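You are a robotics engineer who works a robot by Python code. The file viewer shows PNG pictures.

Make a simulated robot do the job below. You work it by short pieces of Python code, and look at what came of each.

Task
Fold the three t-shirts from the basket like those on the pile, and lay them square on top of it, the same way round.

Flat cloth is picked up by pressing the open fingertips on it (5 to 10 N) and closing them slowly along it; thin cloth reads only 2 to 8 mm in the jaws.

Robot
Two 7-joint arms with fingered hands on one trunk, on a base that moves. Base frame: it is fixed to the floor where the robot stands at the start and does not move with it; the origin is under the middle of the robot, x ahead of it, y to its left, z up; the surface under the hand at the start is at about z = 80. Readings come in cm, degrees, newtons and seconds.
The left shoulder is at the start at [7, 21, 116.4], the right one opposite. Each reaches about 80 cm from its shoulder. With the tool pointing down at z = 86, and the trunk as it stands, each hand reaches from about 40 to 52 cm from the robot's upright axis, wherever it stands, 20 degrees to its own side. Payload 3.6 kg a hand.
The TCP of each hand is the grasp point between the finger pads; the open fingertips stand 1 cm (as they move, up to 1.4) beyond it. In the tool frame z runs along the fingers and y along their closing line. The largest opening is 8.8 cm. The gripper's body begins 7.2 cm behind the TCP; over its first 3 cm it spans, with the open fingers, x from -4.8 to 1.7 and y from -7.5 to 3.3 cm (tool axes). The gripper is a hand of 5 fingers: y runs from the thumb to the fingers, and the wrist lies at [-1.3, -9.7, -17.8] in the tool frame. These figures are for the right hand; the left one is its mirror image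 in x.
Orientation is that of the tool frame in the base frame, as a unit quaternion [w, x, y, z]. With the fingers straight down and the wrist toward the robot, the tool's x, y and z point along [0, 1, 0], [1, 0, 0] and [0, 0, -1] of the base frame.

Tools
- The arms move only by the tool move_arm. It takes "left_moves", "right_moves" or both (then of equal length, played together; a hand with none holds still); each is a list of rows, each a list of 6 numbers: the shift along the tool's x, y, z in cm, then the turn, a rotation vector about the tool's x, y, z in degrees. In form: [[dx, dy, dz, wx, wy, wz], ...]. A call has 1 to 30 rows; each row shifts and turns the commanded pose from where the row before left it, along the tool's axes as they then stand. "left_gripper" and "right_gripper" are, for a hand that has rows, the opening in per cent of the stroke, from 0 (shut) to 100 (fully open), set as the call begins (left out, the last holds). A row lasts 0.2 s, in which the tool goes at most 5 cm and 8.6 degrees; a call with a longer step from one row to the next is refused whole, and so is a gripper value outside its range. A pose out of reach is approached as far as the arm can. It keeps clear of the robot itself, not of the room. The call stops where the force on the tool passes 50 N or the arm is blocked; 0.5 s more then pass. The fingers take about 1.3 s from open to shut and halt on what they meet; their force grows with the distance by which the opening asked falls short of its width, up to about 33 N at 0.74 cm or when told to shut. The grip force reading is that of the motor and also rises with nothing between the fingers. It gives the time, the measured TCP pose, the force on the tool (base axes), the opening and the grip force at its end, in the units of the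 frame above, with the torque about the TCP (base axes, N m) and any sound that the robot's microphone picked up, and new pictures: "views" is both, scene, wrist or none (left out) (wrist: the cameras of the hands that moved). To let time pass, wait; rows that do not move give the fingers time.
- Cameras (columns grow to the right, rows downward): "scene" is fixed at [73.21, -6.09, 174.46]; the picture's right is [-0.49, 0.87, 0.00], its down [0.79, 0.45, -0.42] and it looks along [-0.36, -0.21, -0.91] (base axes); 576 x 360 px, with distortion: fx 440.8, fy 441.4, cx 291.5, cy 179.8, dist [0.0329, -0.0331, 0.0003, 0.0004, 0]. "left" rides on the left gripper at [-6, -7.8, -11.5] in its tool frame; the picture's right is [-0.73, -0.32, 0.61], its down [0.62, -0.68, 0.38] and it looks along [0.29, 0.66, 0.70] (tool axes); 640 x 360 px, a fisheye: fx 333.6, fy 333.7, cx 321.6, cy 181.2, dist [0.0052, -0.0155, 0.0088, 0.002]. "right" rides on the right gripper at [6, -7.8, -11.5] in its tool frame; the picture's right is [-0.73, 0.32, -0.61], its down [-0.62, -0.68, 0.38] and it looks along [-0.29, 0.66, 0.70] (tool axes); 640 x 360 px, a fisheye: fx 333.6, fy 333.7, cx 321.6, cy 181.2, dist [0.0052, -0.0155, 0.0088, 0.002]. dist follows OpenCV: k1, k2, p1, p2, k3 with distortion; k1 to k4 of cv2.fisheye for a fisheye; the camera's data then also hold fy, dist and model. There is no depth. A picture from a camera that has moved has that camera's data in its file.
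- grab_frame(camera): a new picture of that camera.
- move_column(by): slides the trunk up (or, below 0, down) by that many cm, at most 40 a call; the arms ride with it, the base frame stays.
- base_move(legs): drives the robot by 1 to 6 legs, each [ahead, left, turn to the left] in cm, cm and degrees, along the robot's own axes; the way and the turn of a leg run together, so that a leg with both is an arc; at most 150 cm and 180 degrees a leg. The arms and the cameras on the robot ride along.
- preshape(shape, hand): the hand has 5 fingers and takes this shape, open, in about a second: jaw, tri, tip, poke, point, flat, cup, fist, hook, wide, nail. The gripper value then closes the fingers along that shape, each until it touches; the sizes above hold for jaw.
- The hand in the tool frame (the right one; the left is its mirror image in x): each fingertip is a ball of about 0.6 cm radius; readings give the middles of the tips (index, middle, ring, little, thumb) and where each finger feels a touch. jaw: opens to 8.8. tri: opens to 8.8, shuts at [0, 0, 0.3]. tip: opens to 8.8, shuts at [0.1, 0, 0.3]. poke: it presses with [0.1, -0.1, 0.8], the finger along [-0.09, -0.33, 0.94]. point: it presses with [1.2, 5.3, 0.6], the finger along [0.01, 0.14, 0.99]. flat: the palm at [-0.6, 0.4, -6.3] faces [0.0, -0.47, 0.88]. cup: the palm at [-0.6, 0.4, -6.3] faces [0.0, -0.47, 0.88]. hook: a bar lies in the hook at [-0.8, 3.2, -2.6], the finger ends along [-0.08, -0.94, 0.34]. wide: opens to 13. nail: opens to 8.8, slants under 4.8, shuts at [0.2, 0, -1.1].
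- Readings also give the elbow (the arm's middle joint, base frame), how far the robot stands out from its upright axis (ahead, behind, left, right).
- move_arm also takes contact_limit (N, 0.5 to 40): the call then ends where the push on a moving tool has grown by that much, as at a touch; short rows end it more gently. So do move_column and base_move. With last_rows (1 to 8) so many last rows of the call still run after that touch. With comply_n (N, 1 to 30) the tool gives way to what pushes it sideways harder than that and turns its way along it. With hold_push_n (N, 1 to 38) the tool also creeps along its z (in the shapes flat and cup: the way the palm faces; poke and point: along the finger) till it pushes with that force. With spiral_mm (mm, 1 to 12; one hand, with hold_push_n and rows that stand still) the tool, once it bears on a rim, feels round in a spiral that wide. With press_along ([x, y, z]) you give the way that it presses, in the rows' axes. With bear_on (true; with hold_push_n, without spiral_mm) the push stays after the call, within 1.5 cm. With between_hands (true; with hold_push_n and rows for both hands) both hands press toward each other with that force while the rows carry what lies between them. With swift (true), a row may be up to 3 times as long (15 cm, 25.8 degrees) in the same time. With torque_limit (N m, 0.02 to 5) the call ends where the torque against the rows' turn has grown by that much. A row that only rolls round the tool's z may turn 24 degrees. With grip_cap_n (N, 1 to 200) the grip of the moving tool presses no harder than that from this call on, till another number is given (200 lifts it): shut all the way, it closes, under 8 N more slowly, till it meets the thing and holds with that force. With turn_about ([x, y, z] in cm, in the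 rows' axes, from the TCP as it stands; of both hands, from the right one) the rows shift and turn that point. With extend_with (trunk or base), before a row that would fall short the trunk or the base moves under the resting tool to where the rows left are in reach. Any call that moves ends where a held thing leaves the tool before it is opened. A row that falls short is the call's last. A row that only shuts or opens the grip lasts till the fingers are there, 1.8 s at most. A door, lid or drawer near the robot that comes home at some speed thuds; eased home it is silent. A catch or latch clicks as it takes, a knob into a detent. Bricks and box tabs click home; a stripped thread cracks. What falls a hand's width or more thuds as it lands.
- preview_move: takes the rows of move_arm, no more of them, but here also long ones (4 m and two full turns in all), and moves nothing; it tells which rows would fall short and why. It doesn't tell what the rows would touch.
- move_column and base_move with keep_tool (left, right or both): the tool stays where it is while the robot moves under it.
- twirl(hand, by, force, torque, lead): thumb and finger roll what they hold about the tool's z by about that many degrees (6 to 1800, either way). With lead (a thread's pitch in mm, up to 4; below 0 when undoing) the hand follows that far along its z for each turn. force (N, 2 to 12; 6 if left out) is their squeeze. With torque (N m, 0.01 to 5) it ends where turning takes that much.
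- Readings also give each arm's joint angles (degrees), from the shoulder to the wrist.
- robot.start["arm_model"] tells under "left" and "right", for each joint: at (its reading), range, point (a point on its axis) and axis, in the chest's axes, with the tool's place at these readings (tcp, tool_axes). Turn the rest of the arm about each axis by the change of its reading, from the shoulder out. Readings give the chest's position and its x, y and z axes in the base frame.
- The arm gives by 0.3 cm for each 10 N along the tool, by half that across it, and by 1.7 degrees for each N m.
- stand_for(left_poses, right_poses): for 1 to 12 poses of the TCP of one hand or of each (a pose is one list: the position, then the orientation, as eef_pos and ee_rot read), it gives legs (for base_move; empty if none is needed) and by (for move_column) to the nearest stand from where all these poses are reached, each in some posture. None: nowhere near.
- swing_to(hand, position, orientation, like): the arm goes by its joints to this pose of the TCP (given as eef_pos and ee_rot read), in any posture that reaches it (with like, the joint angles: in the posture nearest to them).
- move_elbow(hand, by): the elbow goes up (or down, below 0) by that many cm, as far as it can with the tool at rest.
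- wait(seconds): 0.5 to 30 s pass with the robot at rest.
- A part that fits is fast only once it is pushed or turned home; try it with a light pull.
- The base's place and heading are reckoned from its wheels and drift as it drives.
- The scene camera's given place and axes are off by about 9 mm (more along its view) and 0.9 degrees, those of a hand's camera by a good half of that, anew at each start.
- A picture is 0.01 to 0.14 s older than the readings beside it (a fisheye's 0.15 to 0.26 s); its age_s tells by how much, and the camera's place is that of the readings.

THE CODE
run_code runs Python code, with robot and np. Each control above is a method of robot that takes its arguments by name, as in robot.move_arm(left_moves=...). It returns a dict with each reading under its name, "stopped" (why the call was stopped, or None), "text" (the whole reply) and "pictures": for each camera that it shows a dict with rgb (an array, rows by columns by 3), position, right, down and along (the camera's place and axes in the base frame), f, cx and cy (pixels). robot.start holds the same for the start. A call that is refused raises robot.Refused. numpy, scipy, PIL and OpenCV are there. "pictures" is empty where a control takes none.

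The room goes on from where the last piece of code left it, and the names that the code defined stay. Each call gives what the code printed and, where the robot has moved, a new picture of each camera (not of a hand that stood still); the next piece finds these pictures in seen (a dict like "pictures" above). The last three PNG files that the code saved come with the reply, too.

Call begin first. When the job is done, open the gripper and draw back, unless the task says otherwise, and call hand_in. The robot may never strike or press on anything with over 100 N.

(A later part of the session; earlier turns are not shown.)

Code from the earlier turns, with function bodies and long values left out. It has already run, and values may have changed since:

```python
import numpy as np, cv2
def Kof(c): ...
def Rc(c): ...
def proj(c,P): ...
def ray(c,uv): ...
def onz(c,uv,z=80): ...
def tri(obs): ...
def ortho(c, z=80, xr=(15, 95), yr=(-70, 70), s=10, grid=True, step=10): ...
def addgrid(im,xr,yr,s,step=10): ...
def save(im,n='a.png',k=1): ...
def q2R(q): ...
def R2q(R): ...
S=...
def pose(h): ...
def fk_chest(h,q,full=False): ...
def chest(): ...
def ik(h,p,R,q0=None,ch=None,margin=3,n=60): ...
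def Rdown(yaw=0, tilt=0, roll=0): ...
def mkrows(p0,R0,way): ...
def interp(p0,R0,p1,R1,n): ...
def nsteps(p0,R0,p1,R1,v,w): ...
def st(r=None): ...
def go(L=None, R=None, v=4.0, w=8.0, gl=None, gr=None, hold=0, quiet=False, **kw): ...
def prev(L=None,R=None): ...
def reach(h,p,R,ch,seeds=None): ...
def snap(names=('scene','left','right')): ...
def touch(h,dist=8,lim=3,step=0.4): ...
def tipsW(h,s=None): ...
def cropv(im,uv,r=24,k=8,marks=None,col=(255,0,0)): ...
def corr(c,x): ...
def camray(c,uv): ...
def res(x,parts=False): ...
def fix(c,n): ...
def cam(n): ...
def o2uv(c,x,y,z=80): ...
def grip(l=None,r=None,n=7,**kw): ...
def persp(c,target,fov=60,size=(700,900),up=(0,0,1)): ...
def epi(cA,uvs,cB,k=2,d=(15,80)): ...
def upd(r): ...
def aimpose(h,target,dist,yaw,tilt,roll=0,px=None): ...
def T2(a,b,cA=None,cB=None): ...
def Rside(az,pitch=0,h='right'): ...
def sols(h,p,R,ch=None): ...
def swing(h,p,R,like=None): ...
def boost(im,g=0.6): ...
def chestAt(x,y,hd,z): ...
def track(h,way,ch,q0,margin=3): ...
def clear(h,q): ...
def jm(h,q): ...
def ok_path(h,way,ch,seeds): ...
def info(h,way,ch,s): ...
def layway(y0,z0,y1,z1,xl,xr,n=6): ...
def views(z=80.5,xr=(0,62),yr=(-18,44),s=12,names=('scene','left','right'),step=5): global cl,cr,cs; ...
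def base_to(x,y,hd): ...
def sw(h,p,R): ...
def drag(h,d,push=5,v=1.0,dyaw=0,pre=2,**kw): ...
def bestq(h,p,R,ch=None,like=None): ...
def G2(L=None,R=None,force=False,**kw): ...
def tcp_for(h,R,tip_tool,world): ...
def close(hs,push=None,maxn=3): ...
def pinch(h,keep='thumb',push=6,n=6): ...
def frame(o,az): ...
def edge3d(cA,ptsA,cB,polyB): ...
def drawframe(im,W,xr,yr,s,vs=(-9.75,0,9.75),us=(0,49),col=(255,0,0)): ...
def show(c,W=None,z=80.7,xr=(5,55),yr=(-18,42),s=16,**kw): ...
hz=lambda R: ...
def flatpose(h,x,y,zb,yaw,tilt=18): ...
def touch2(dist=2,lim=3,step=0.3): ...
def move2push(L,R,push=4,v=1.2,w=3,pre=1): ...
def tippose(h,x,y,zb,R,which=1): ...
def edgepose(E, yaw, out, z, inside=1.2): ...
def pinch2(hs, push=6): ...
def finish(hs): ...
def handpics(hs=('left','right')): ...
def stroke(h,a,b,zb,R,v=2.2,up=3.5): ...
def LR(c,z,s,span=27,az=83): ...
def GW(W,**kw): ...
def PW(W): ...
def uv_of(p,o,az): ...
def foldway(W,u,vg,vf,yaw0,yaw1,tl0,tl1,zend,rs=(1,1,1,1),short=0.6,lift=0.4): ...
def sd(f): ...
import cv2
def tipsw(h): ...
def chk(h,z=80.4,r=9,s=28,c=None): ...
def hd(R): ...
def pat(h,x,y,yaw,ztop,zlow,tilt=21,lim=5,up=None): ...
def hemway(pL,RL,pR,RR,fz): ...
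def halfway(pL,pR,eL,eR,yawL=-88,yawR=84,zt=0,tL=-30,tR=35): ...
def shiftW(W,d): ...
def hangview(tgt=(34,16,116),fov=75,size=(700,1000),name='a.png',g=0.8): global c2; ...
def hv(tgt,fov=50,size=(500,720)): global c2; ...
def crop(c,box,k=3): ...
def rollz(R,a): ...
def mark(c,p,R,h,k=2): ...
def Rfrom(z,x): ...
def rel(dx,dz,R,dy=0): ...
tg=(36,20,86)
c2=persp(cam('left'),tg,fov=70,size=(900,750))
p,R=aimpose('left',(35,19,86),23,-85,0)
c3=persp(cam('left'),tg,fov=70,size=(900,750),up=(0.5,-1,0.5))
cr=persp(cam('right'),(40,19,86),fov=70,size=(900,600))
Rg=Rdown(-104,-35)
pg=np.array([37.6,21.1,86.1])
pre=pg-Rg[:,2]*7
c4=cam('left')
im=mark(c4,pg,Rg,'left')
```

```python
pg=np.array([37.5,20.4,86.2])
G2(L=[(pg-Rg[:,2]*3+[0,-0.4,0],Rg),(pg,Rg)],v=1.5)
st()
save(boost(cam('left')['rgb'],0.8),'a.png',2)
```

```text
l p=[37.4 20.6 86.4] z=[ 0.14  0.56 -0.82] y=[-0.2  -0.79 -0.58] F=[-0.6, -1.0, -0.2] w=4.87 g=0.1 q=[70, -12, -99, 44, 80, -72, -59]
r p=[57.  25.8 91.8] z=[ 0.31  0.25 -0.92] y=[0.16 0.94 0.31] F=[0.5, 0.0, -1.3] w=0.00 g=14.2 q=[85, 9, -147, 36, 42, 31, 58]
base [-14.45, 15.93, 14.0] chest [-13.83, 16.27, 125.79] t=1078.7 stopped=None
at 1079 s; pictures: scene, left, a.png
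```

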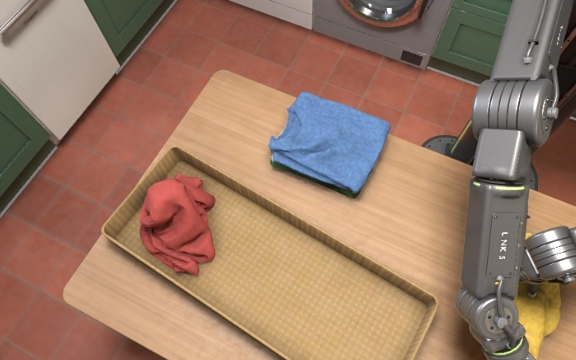

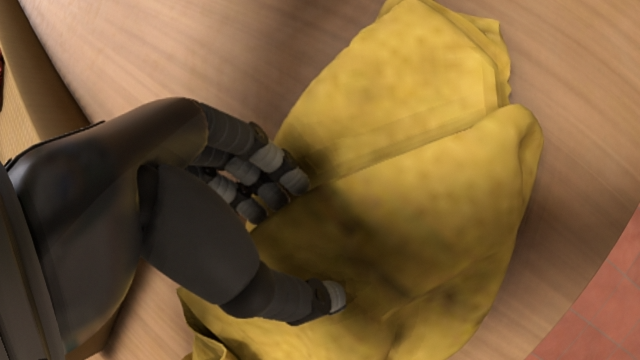

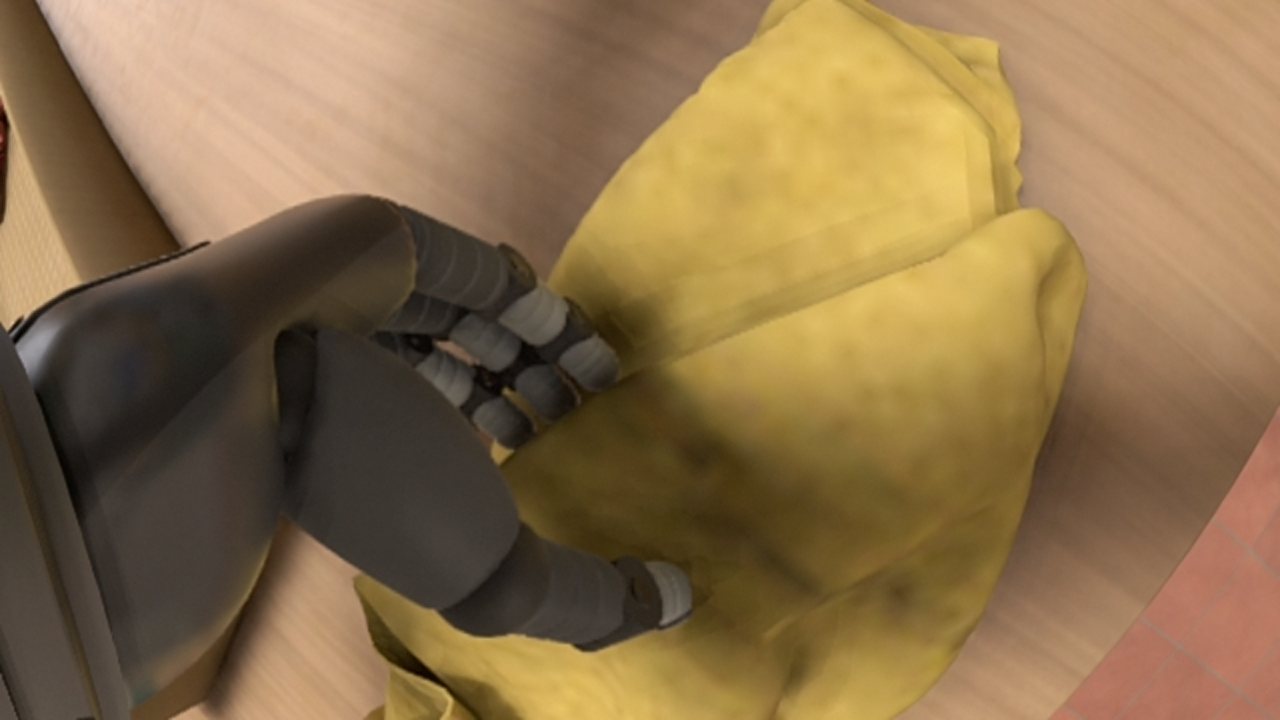

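```python
G2(L=[(pg+[0.3,1.5,-0.3],Rg)],v=0.8)
st()
save(boost(cam('left')['rgb'],0.8),'a.png',2)
```

```text
l p=[37.7 21.9 85.8] z=[ 0.14  0.55 -0.82] y=[-0.2  -0.8  -0.57] F=[0.5, 0.0, 0.8] w=4.87 g=0.1 q=[71, -11, -101, 44, 83, -71, -61]
r p=[57.  25.7 91.8] z=[ 0.31  0.25 -0.92] y=[0.16 0.94 0.31] F=[0.8, -0.5, -1.1] w=0.00 g=14.0 q=[85, 9, -147, 36, 42, 31, 58]
base [-14.45, 15.93, 14.0] chest [-13.83, 16.26, 125.78] t=1079.7 stopped=None
at 1080 s; pictures: scene, left, a.png
```

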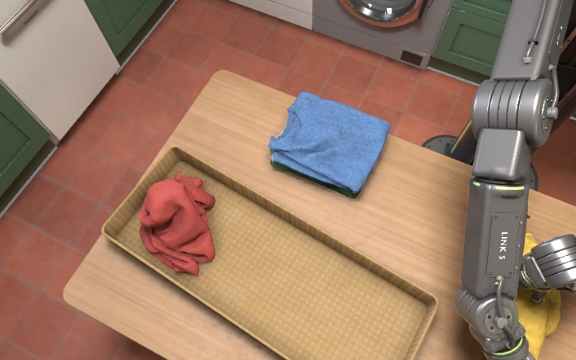

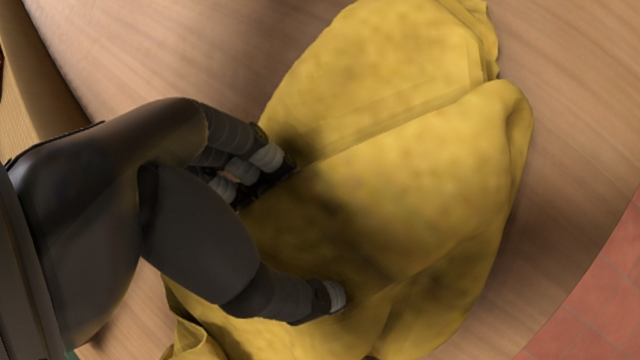

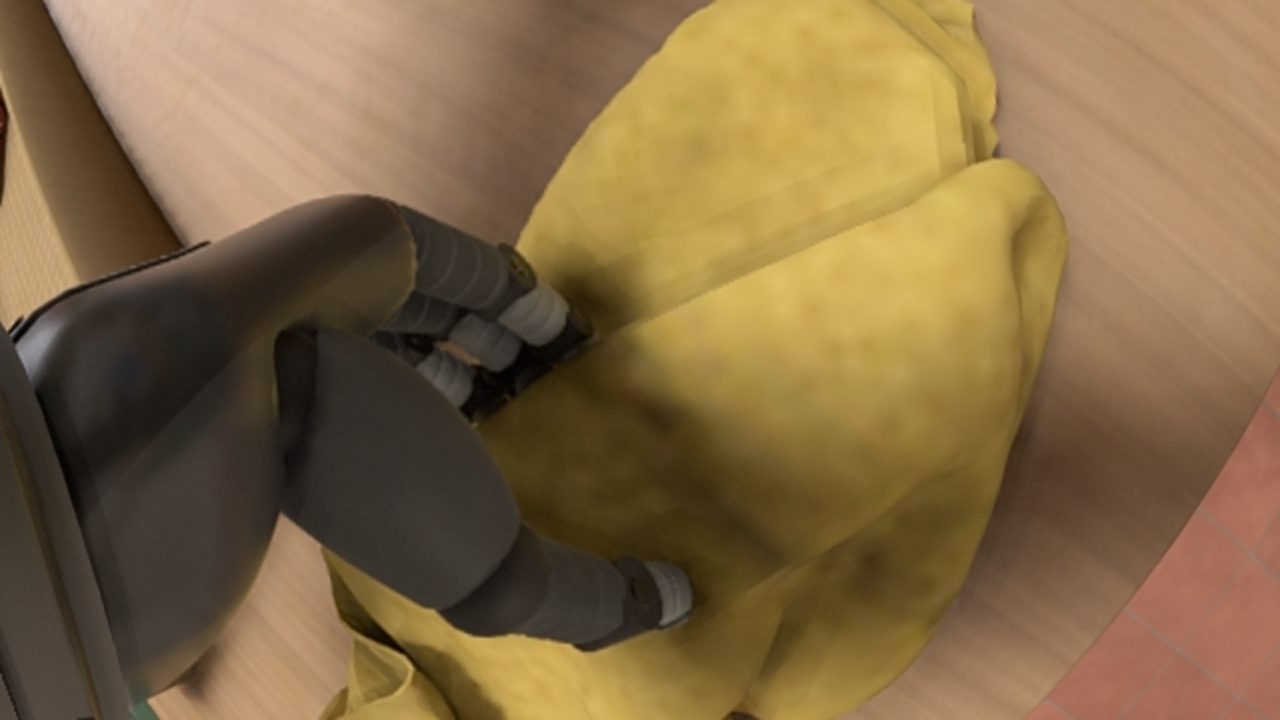

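```python
p,R=pose('left')
go(L=[(p+[0,0,1.3],R)],gl=0,v=0.45,hold=6,grip_cap_n=14)
st()
a=cam('left')['rgb']
p,R=pose('left')
G2(L=[(p+[-1,1,7],Rdown(-100,-15))],v=1.2,w=4)
st()
save(boost(np.vstack([a,cam('left')['rgb']]),0.8),'a.png',1.5)
```

```text
l p=[37.8 21.9 87. ] z=[ 0.13  0.55 -0.82] y=[-0.2  -0.8  -0.57] F=[-0.6, -0.5, 0.2] w=0.00 g=13.8 q=[72, -10, -100, 46, 84, -72, -59]
r p=[57.  25.7 91.8] z=[ 0.31  0.25 -0.92] y=[0.16 0.94 0.31] F=[0.4, 0.5, 0.4] w=0.00 g=14.2 q=[85, 9, -147, 36, 42, 31, 58]
base [-14.45, 15.93, 14.0] chest [-13.83, 16.27, 125.78] t=1082.2 stopped=None
l p=[36.7 22.9 94.1] z=[ 0.05  0.25 -0.97] y=[-0.17 -0.95 -0.26] F=[0.5, 0.6, -0.5] w=0.00 g=13.9 q=[76, 6, -91, 65, 97, -70, -59]
r p=[57.1 25.6 91.8] z=[ 0.31  0.25 -0.92] y=[0.16 0.94 0.31] F=[-0.4, 0.1, 0.2] w=0.00 g=14.5 q=[85, 9, -147, 36, 42, 31, 58]
base [-14.45, 15.93, 14.0] chest [-13.95, 16.33, 125.85] t=1084.4 stopped=None
at 1085 s; pictures: scene, left, a.png
```

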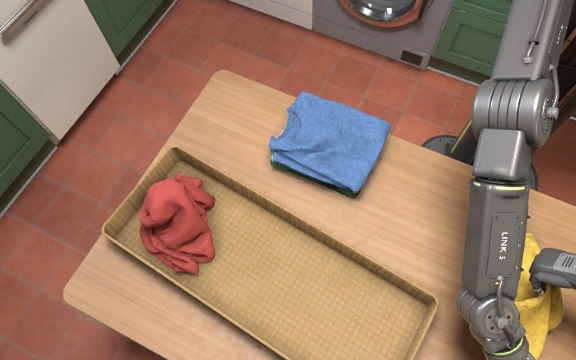

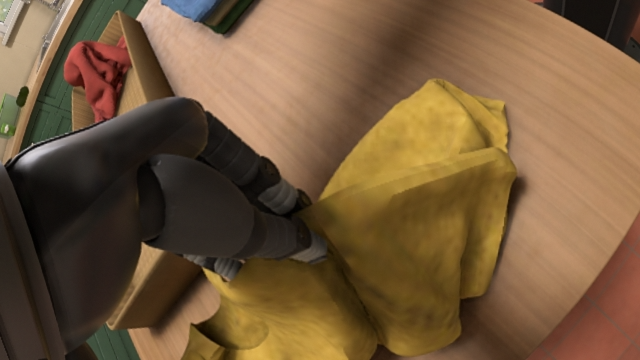

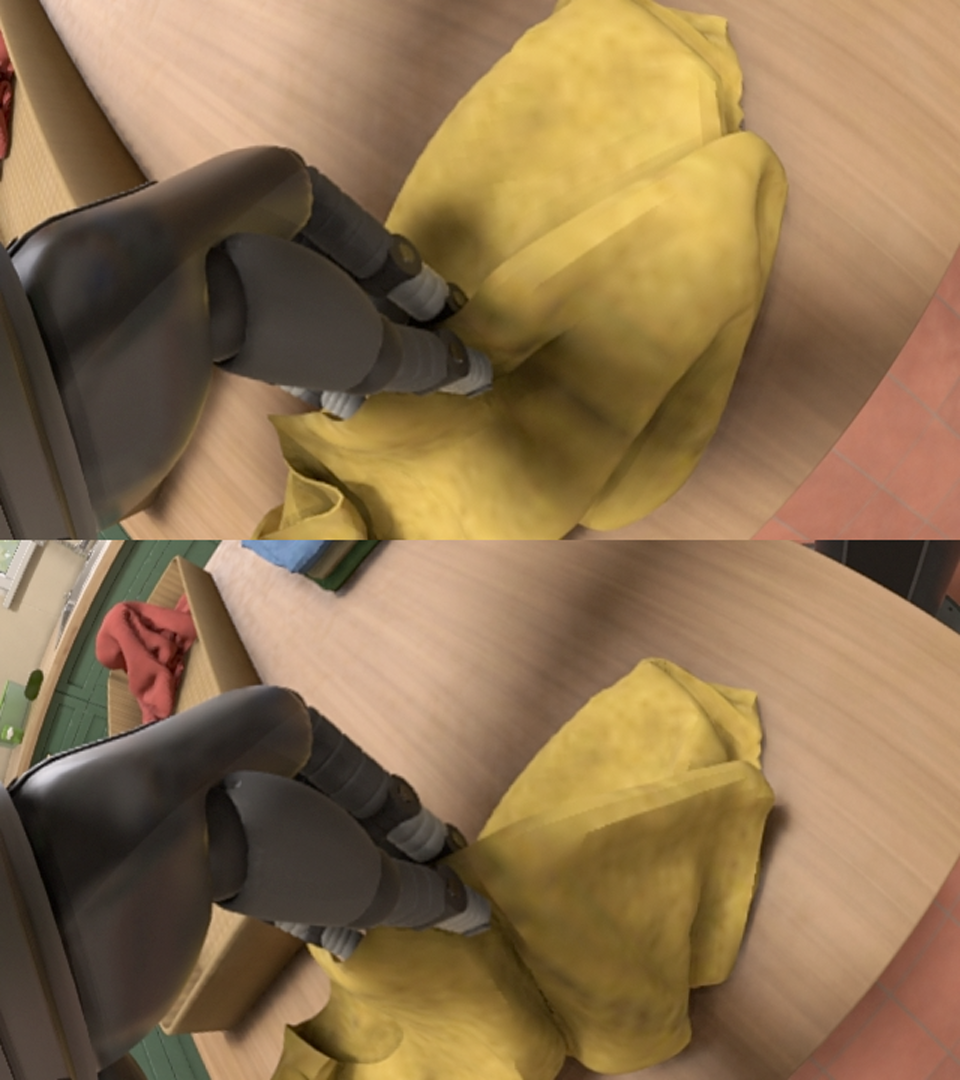

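```python
Wy=[((np.array([32,22,102.]),Rdown(-98,5)),(np.array([53,21,102.]),Rdown(80,18,-18)))]
PW(Wy); GW(Wy,v=2.5)
upd(robot.move_column(by=12))
Wy=[LR((36,17),122,0.4,span=23),LR((31,13),134,0.0,span=24.5)]
PW(Wy); GW(Wy,v=3)
upd(robot.wait(seconds=1))
st()
cs=persp(cam('scene'),(31,13,108),fov=40,size=(800,900)); save(cs['rgb'],'a.png')
```

```text
every row is in reach
left 
every row is in reach
left 
l p=[ 18.6  14.5 133.8] z=[-0.08 -0.7  -0.71] y=[-0.08 -0.7   0.71] F=[0.2, -0.4, 0.1] w=0.00 g=14.4 q=[68, 31, -62, 120, 125, -41, -40]
r p=[ 42.9  11.8 133.8] z=[ 0.42  0.27 -0.87] y=[0.11 0.93 0.34] F=[0.2, 0.7, -0.2] w=0.00 g=14.3 q=[148, 55, -147, 111, -28, 19, 116]
base [-14.45, 15.93, 14.0] chest [-13.95, 16.19, 137.85] t=1093.6 stopped=None
at 1094 s; pictures: scene, right, left, a.png
```

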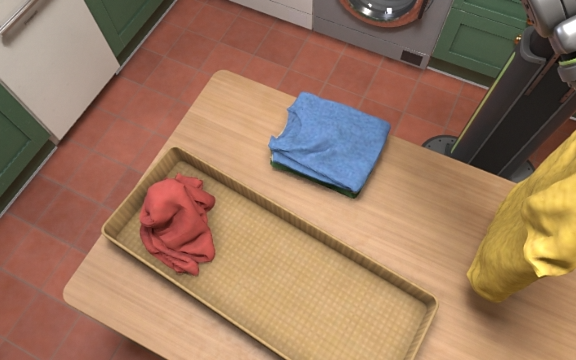

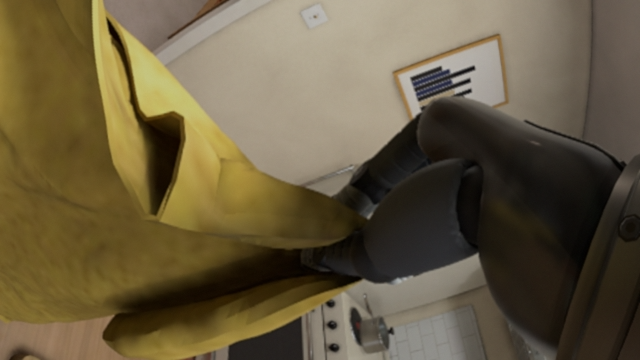

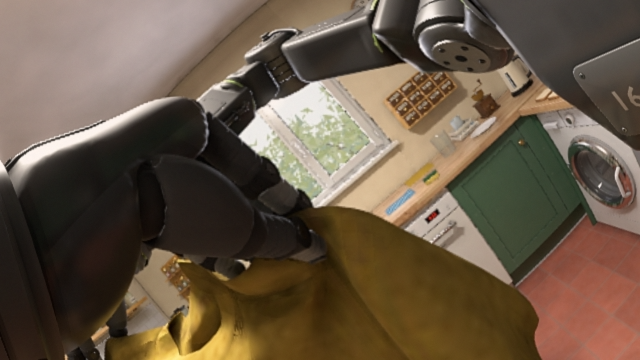

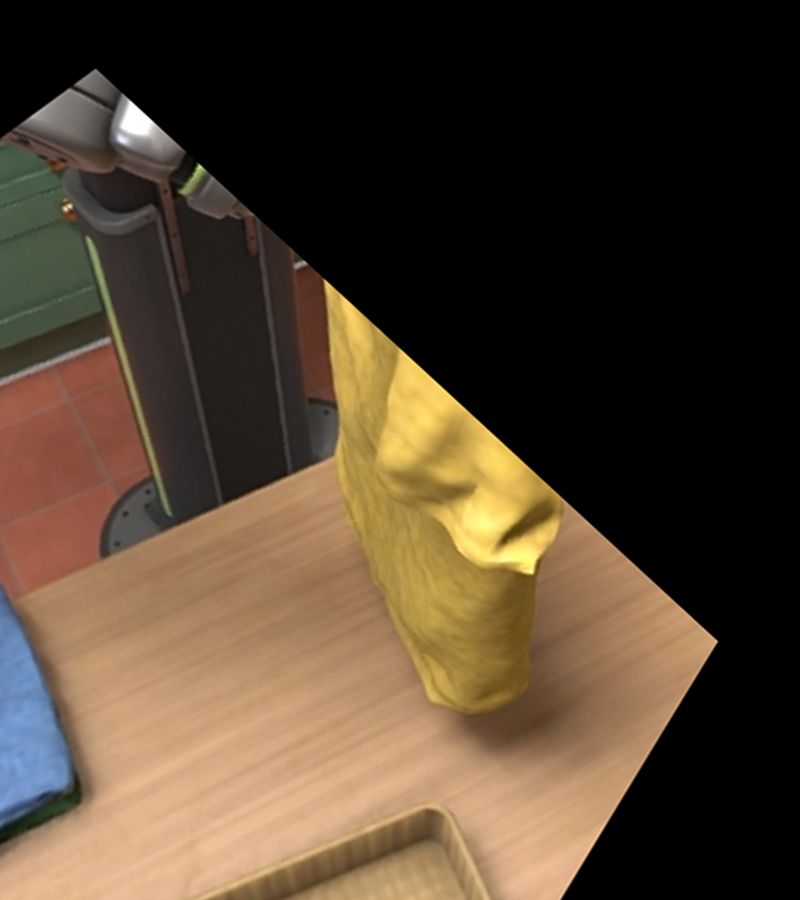

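```python
def LR2(c,z,s,span=27,az=83,roll=-10):
    L,R=LR(c,z,s,span,az); return L,(R[0],Rdown(az,20-20*s,roll))
base_to(-17,10,20)
st()
for sp in (25.5,26.5,27.5,28.5):
    W=[LR2((28,4),134,0,sp)]
    GW(W,v=2,w=5,hold=3); 
    Fl,Fr=S['left_mean force'],S['right_mean force']; print(sp,Fl,Fr)
    if Fl[0]-Fr[0]>2.4: break
st()
cs=persp(cam('scene'),(28,4,108),fov=40,size=(800,900)); save(cs['rgb'],'a.png')
```

```text
l p=[ 16.1  12.1 133.8] z=[-0.01 -0.71 -0.71] y=[-0.01 -0.71  0.71] F=[0.4, -0.1, 0.6] w=0.00 g=13.7 q=[68, 31, -62, 120, 125, -41, -40]
r p=[ 40.8  12.1 134. ] z=[ 0.38  0.31 -0.87] y=[0.01 0.94 0.34] F=[-0.1, -0.5, -0.4] w=0.00 g=14.6 q=[148, 54, -147, 111, -28, 19, 116]
base [-16.87, 10.05, 20.2] chest [-16.31, 10.57, 137.8] t=1096.5 stopped=None
25.5 [0.39, -0.3, -0.02] [-0.47, -0.67, -0.36]
26.5 [0.99, -0.08, -0.3] [-0.85, 0.09, -0.45]
27.5 [1.72, -0.28, -0.53] [-1.83, 0.39, -0.51]
l p=[ 14.4   5.7 134.1] z=[-0.09 -0.7  -0.71] y=[-0.08 -0.7   0.71] F=[2.2, -0.5, -0.6] w=0.00 g=14.0 q=[70, 20, -66, 117, 122, -40, -38]
r p=[ 41.8   2.4 133.8] z=[ 0.21  0.32 -0.92] y=[0.11 0.93 0.34] F=[-3.3, 0.1, -0.6] w=0.00 g=14.0 q=[138, 73, -131, 102, -40, 45, 125]
base [-16.88, 10.04, 20.1] chest [-16.46, 10.12, 138.01] t=1101.5 stopped=None
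at 1102 s; pictures: scene, right, left, a.png
```

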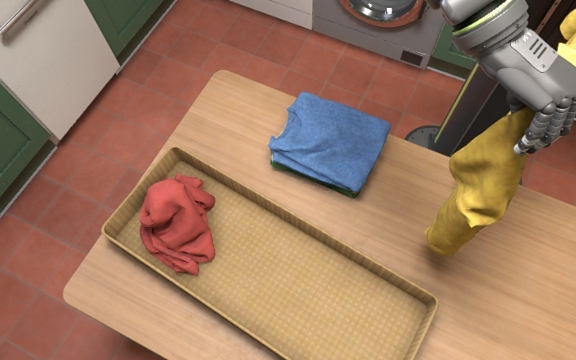

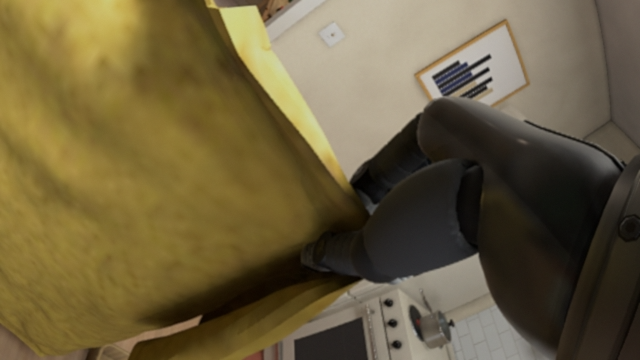

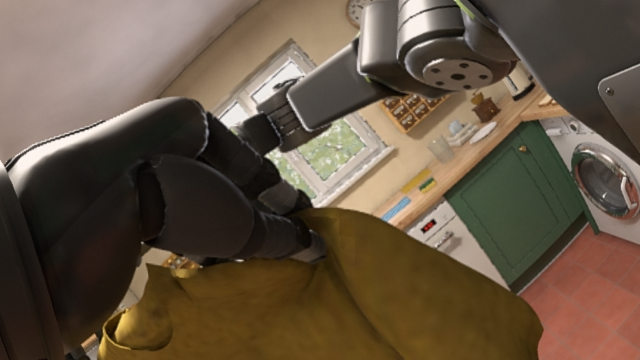

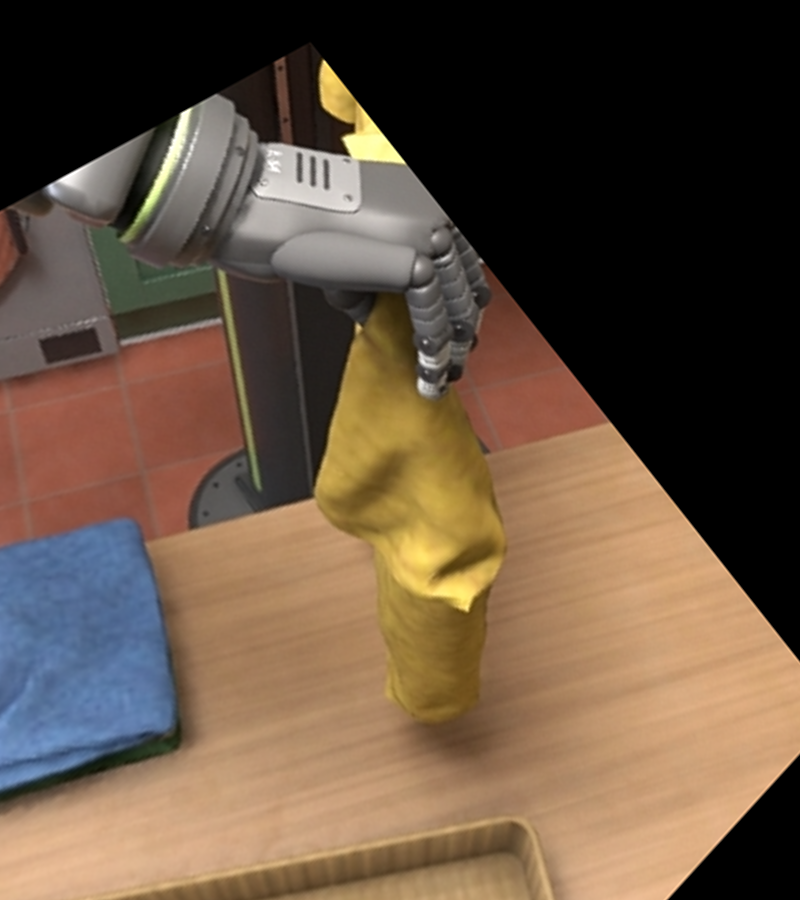

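```python
GW([LR2((23,-6),132,0,26.5)],v=2.5)
upd(robot.move_column(by=-10,keep_tool='both')); st()
path=[(22.5,-10.5,128,0),(22.4,-11,126,0.03),(22.7,-9.8,122.5,0.1),(23.6,-4,117,0.22),(25.6,8.5,104.5,0.5),(27.3,19,94,0.72),(28.7,27,86,0.9),(29.2,30,82.6,1)]
Wl=[LR2((x,y),z,s,26.5,az=81.5,roll=-15) for x,y,z,s in path]
PW(Wl)
```

```text
l p=[  9.8  -4.5 132.2] z=[-0.09 -0.7  -0.71] y=[-0.09 -0.7   0.71] F=[0.7, 0.4, -0.3] w=0.00 g=13.5 q=[92, 5, -72, 116, 112, -24, -12]
r p=[ 36.1  -7.8 132.1] z=[ 0.21  0.31 -0.93] y=[0.12 0.93 0.34] F=[-1.4, 0.2, -0.1] w=0.00 g=14.4 q=[146, 88, -114, 102, -48, 72, 136]
base [-16.88, 10.04, 20.1] chest [-16.6, 10.0, 127.81] t=1106.0 stopped=None
every row is in reach
left
at 1106 s; pictures: scene, right, left
```

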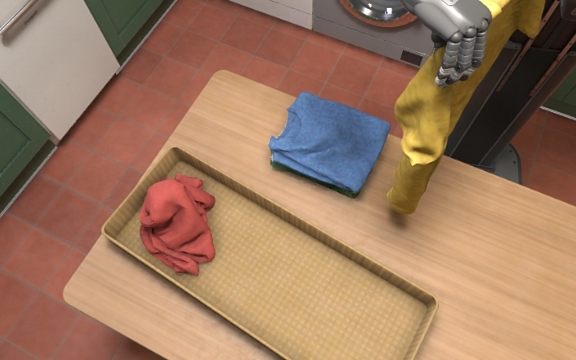

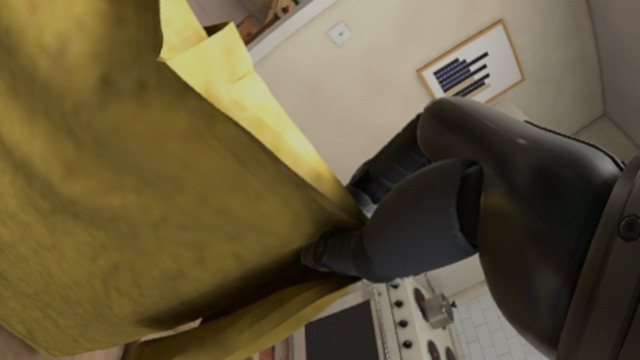

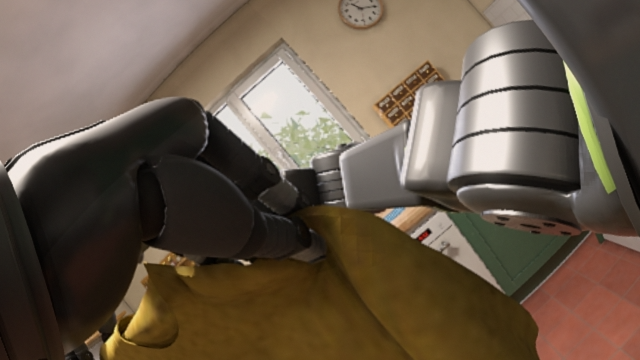

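```python
for w in Wl: print({h:np.round(w[h][0],1) for h in w} if isinstance(w,dict) else w)
st()
```

```text
((array([  9.39553981,  -8.5415253 , 128.        ]), array([[ 0.98901586, -0.10451704, -0.10451704],
       [-0.14780941, -0.69933982, -0.69933982],
       [ 0.        ,  0.70710678, -0.70710678]])), (array([ 35.60446019, -12.4584747 , 128.        ]), array([[-0.94223168,  0.13889541,  0.30480736],
       [ 0.23032192,  0.92937091,  0.28848141],
       [-0.24321035,  0.34202014, -0.90767337]])))
((array([  9.29553981,  -9.0415253 , 126.        ]), array([[ 0.98901586, -0.10641475, -0.10258422],
       [-0.14780941, -0.71203775, -0.68640704],
       [ 0.        ,  0.69403036, -0.71994573]])), (array([ 35.50446019, -12.9584747 , 126.        ]), array([[-0.94260885,  0.13941719,  0.30339976],
       [ 0.22779825,  0.93286217,  0.27906294],
       [-0.24412399,  0.33216113, -0.91108313]])))
((array([  9.59553981,  -7.8415253 , 122.5       ]), array([[ 0.98901586, -0.1107027 , -0.09794148],
       [-0.14780941, -0.74072909, -0.65534174],
       [ 0.        ,  0.66262005, -0.74895572]])), (array([ 35.80446019, -11.7584747 , 122.5       ]), array([[-0.94349424,  0.1405751 ,  0.3000954 ],
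       [ 0.22187391,  0.94060998,  0.25695298],
       [-0.24615154,  0.30901699, -0.91865005]])))
((array([ 10.49553981,  -2.0415253 , 117.        ]), array([[ 0.98901586, -0.11757847, -0.08957079],
       [-0.14780941, -0.78673589, -0.59933214],
       [ 0.        ,  0.6059884 , -0.79547348]])), (array([ 36.70446019,  -5.9584747 , 117.        ]), array([[-0.9450282 ,  0.14236449,  0.29437061],
       [ 0.21160999,  0.95258306,  0.21864751],
       [-0.24928482,  0.26891982, -0.9303436 ]])))
((array([ 12.49553981,  10.4584747 , 104.5       ]), array([[ 0.98901586, -0.13110855, -0.06825079],
       [-0.14780941, -0.87726778, -0.4566767 ],
       [ 0.        ,  0.46174861, -0.88701083]])), (array([ 38.70446019,   6.5415253 , 104.5       ]), array([[-0.9486729 ,  0.14556385,  0.2807684 ],
       [ 0.18722272,  0.97399049,  0.12763299],
       [-0.254887  ,  0.17364818, -0.95125124]])))
((array([14.19553981, 20.9584747 , 94.        ]), array([[ 0.98901586, -0.13907103, -0.05006865],
       [-0.14780941, -0.93054601, -0.33501718],
       [ 0.        ,  0.33873792, -0.94088077]])), (array([40.40446019, 17.0415253 , 94.        ]), array([[-0.95158284,  0.14710398,  0.26990834],
       [ 0.16775182,  0.98429569,  0.05496661],
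       [-0.25758381,  0.0975829 , -0.96131585]])))
((array([15.59553981, 28.9584747 , 86.        ]), array([[ 0.98901586, -0.14372543, -0.03450542],
       [-0.14780941, -0.96168928, -0.23088117],
       [ 0.        ,  0.23344536, -0.97236992]])), (array([41.80446019, 25.0415253 , 86.        ]), array([[-0.95398085,  0.14771937,  0.26095884],
       [ 0.15170637,  0.98841338, -0.00491584],
       [-0.25866138,  0.0348995 , -0.96533741]])))
((array([16.09553981, 31.9584747 , 82.6       ]), array([[ 0.98901586, -0.14556385, -0.02566683],
       [-0.14780941, -0.97399049, -0.1717408 ],
       [ 0.        ,  0.17364818, -0.98480775]])), (array([42.30446019, 28.0415253 , 82.6       ]), array([[-0.95531597,  0.14780941,  0.25597614],
       [ 0.14277293,  0.98901586, -0.03825589],
       [-0.25881905,  0.        , -0.96592583]])))
l p=[  9.8  -4.5 132.2] z=[-0.09 -0.7  -0.71] y=[-0.09 -0.7   0.71] F=[0.7, 0.4, -0.3] w=0.00 g=13.5 q=[92, 5, -72, 116, 112, -24, -12]
r p=[ 36.1  -7.8 132.1] z=[ 0.21  0.31 -0.93] y=[0.12 0.93 0.34] F=[-1.4, 0.2, -0.1] w=0.00 g=14.4 q=[146, 88, -114, 102, -48, 72, 136]
base [-16.88, 10.04, 20.1] chest [-16.6, 10.0, 127.81] t=1106.0 stopped=None
at 1106 s; pictures: none, as the robot has not moved
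```

```python
GW(Wl[:3],v=2.5)
c=cam('scene'); save(c['rgb'],'a.png',2)
```

```text
at 1112 s; pictures: scene, right, left, a.png
```

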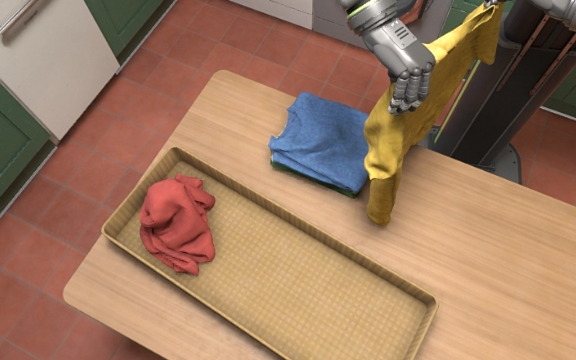

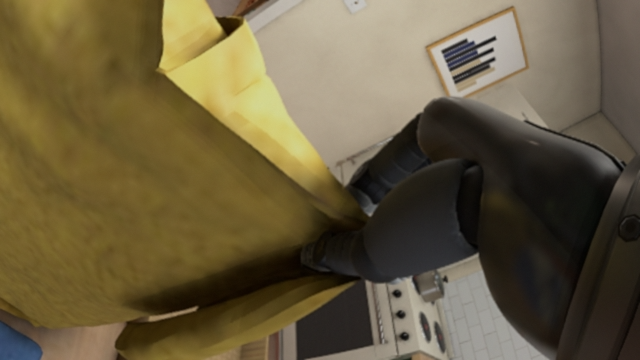

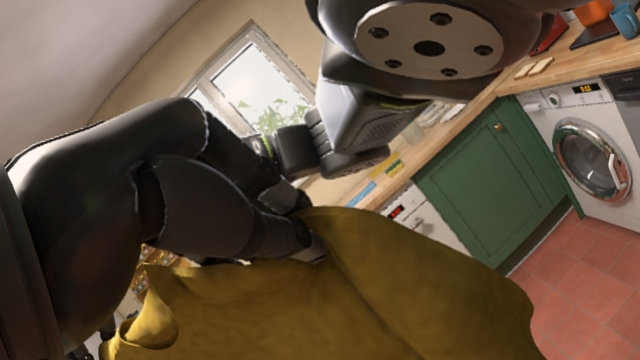

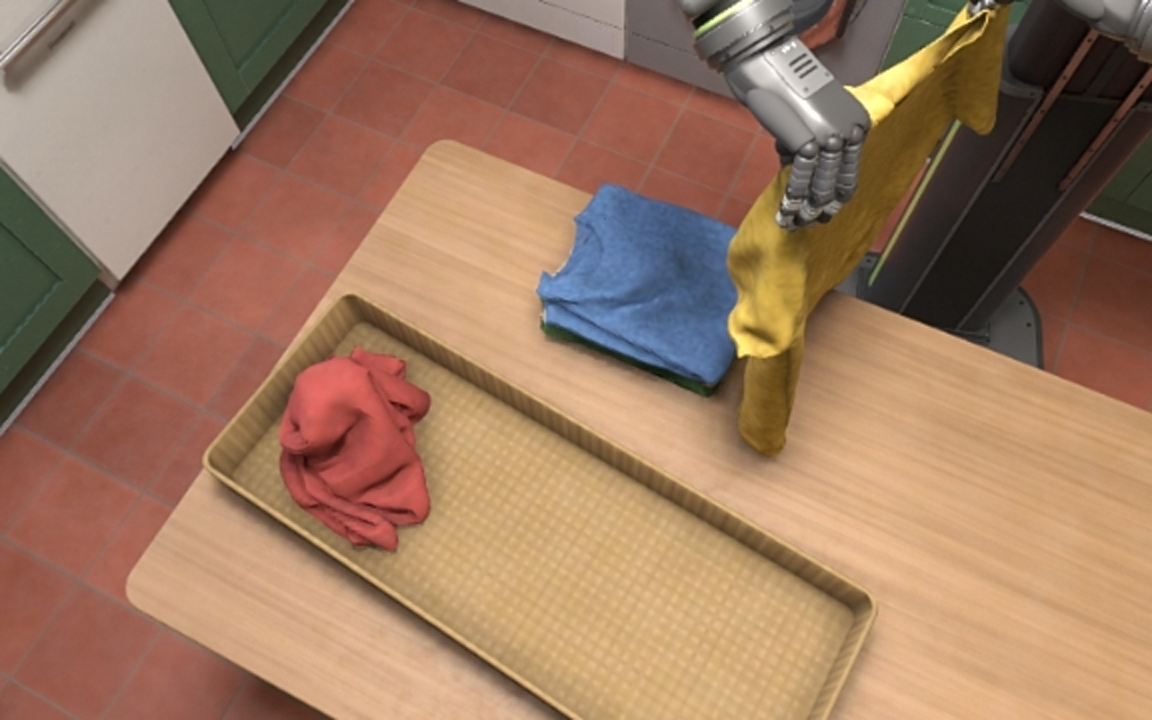

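```python
GW(Wl[3:6],v=2.5)
st()
c=cam('scene'); save(c['rgb'],'a.png',2)
```

```text
l p=[14.4 21.1 94.1] z=[-0.04 -0.34 -0.94] y=[-0.14 -0.93  0.34] F=[-0.2, -1.0, -0.1] w=0.00 g=14.1 q=[60, 39, -91, 106, 118, -48, -76]
r p=[40.3 17.1 93.8] z=[ 0.27  0.06 -0.96] y=[0.14 0.98 0.1 ] F=[0.0, -0.5, -0.9] w=0.00 g=14.2 q=[67, 48, -90, 97, -118, 31, 172]
base [-16.88, 10.04, 20.1] chest [-16.44, 10.24, 127.73] t=1120.7 stopped=None
at 1121 s; pictures: scene, right, left, a.png
```

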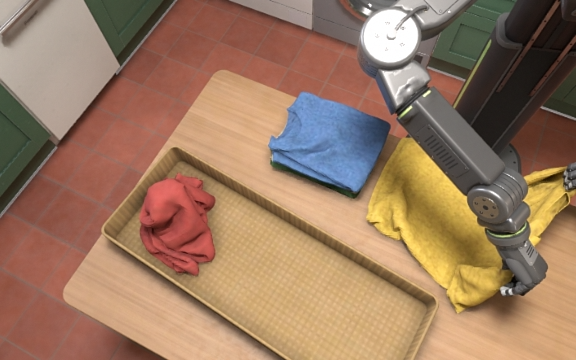

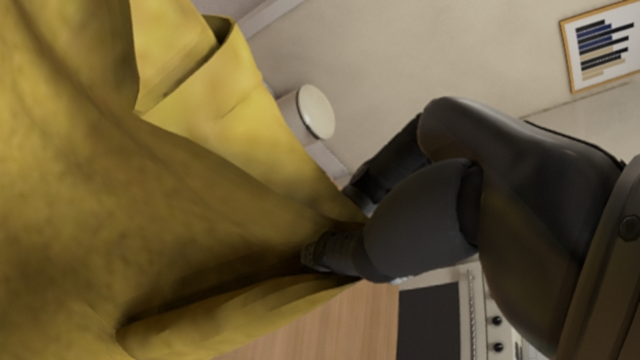

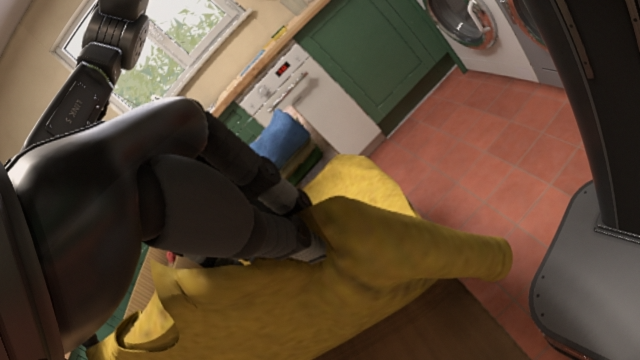

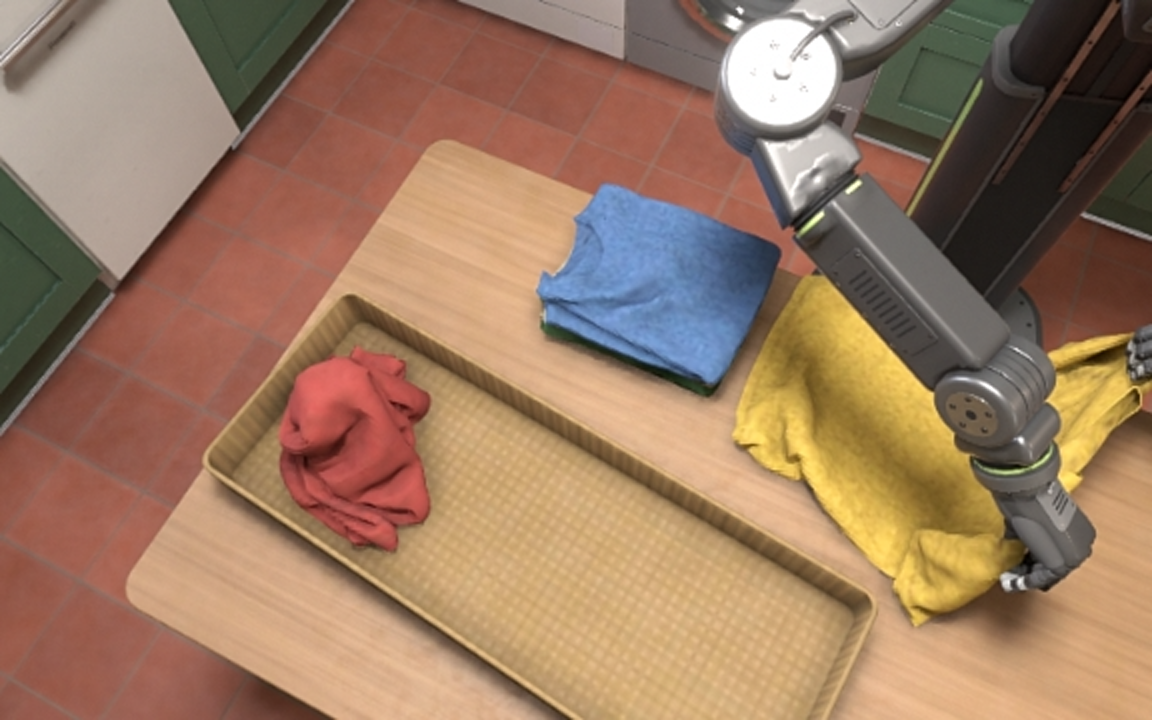

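```python
GW(Wl[6:],v=2.0)
st()
c=cam('scene'); save(c['rgb'],'a.png',2)
save(show(c),'b.png')
```

```text
l p=[16.  31.8 82.8] z=[-0.02 -0.17 -0.98] y=[-0.14 -0.97  0.17] F=[1.6, -1.2, -0.5] w=0.00 g=14.0 q=[55, 39, -93, 84, 117, -55, -96]
r p=[42.4 27.9 82.6] z=[ 0.25 -0.05 -0.97] y=[ 0.15  0.99 -0.01] F=[-2.0, 0.4, -0.9] w=0.00 g=14.1 q=[54, 16, -77, 57, -120, 33, 155]
base [-16.88, 10.04, 20.1] chest [-16.54, 10.47, 127.85] t=1127.0 stopped=None
at 1127 s; pictures: scene, right, left, a.png, b.png
```

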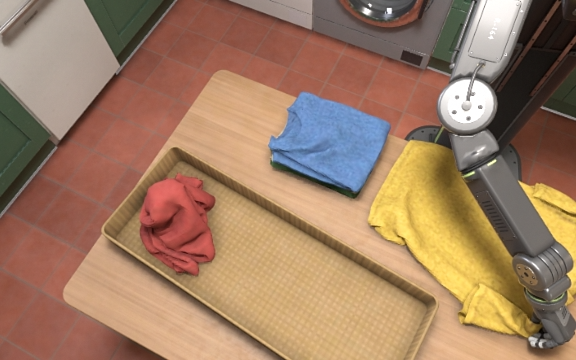

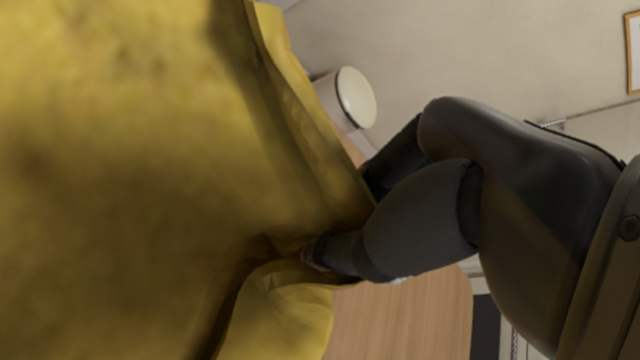

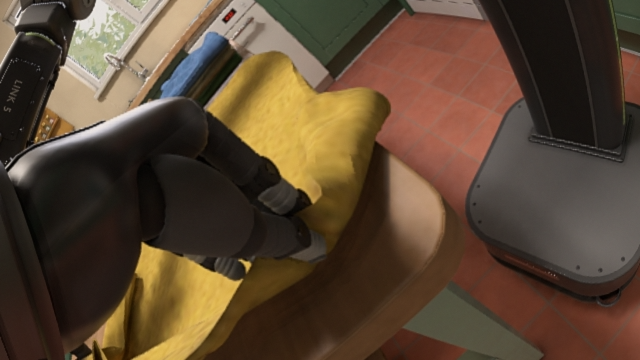

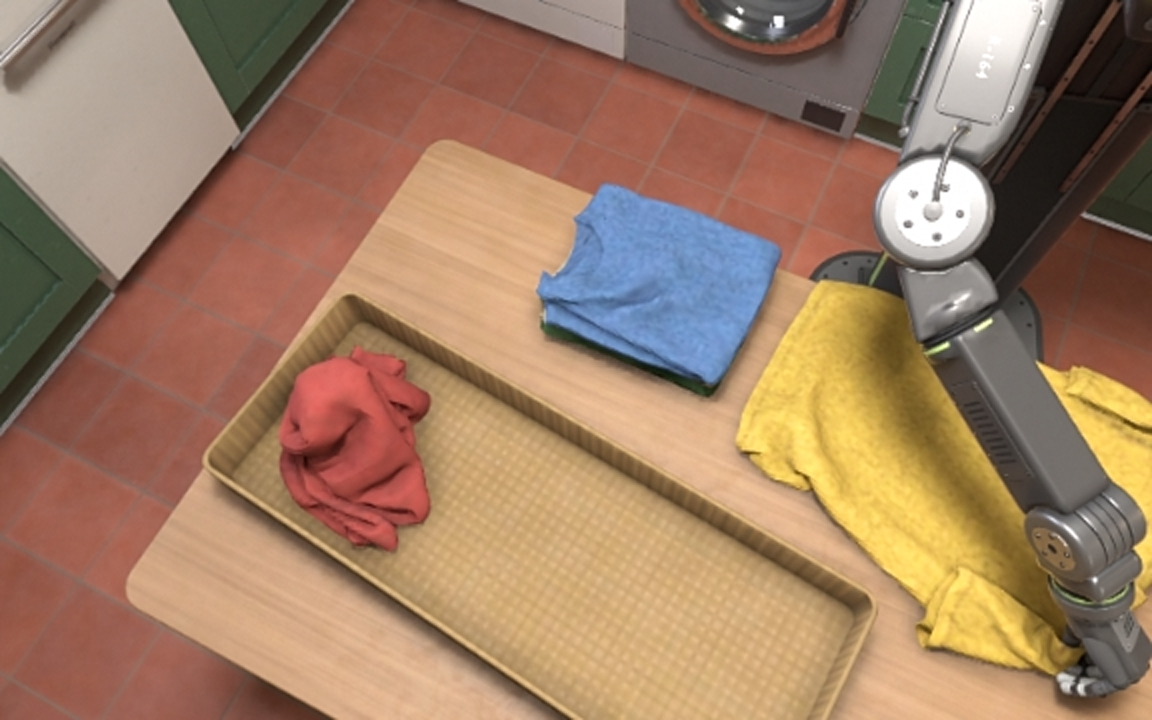

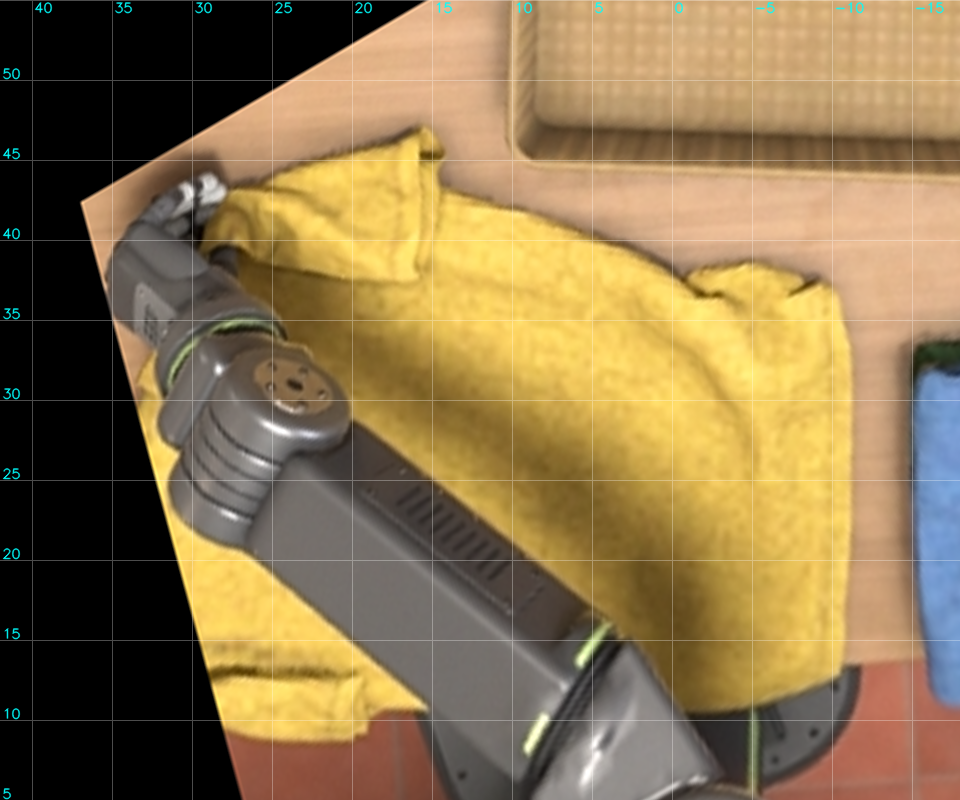

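```python
ims=[cam('scene')['rgb'].astype(float) for i in range(4)]
im=np.mean(ims,0).astype(np.uint8)
save(im[125:265,345:465],'a.png',7)
c=cam('left'); save(c['rgb'][20:220,150:450],'b.png',4)
```

```text
at 1127 s; pictures: a.png, b.png
```

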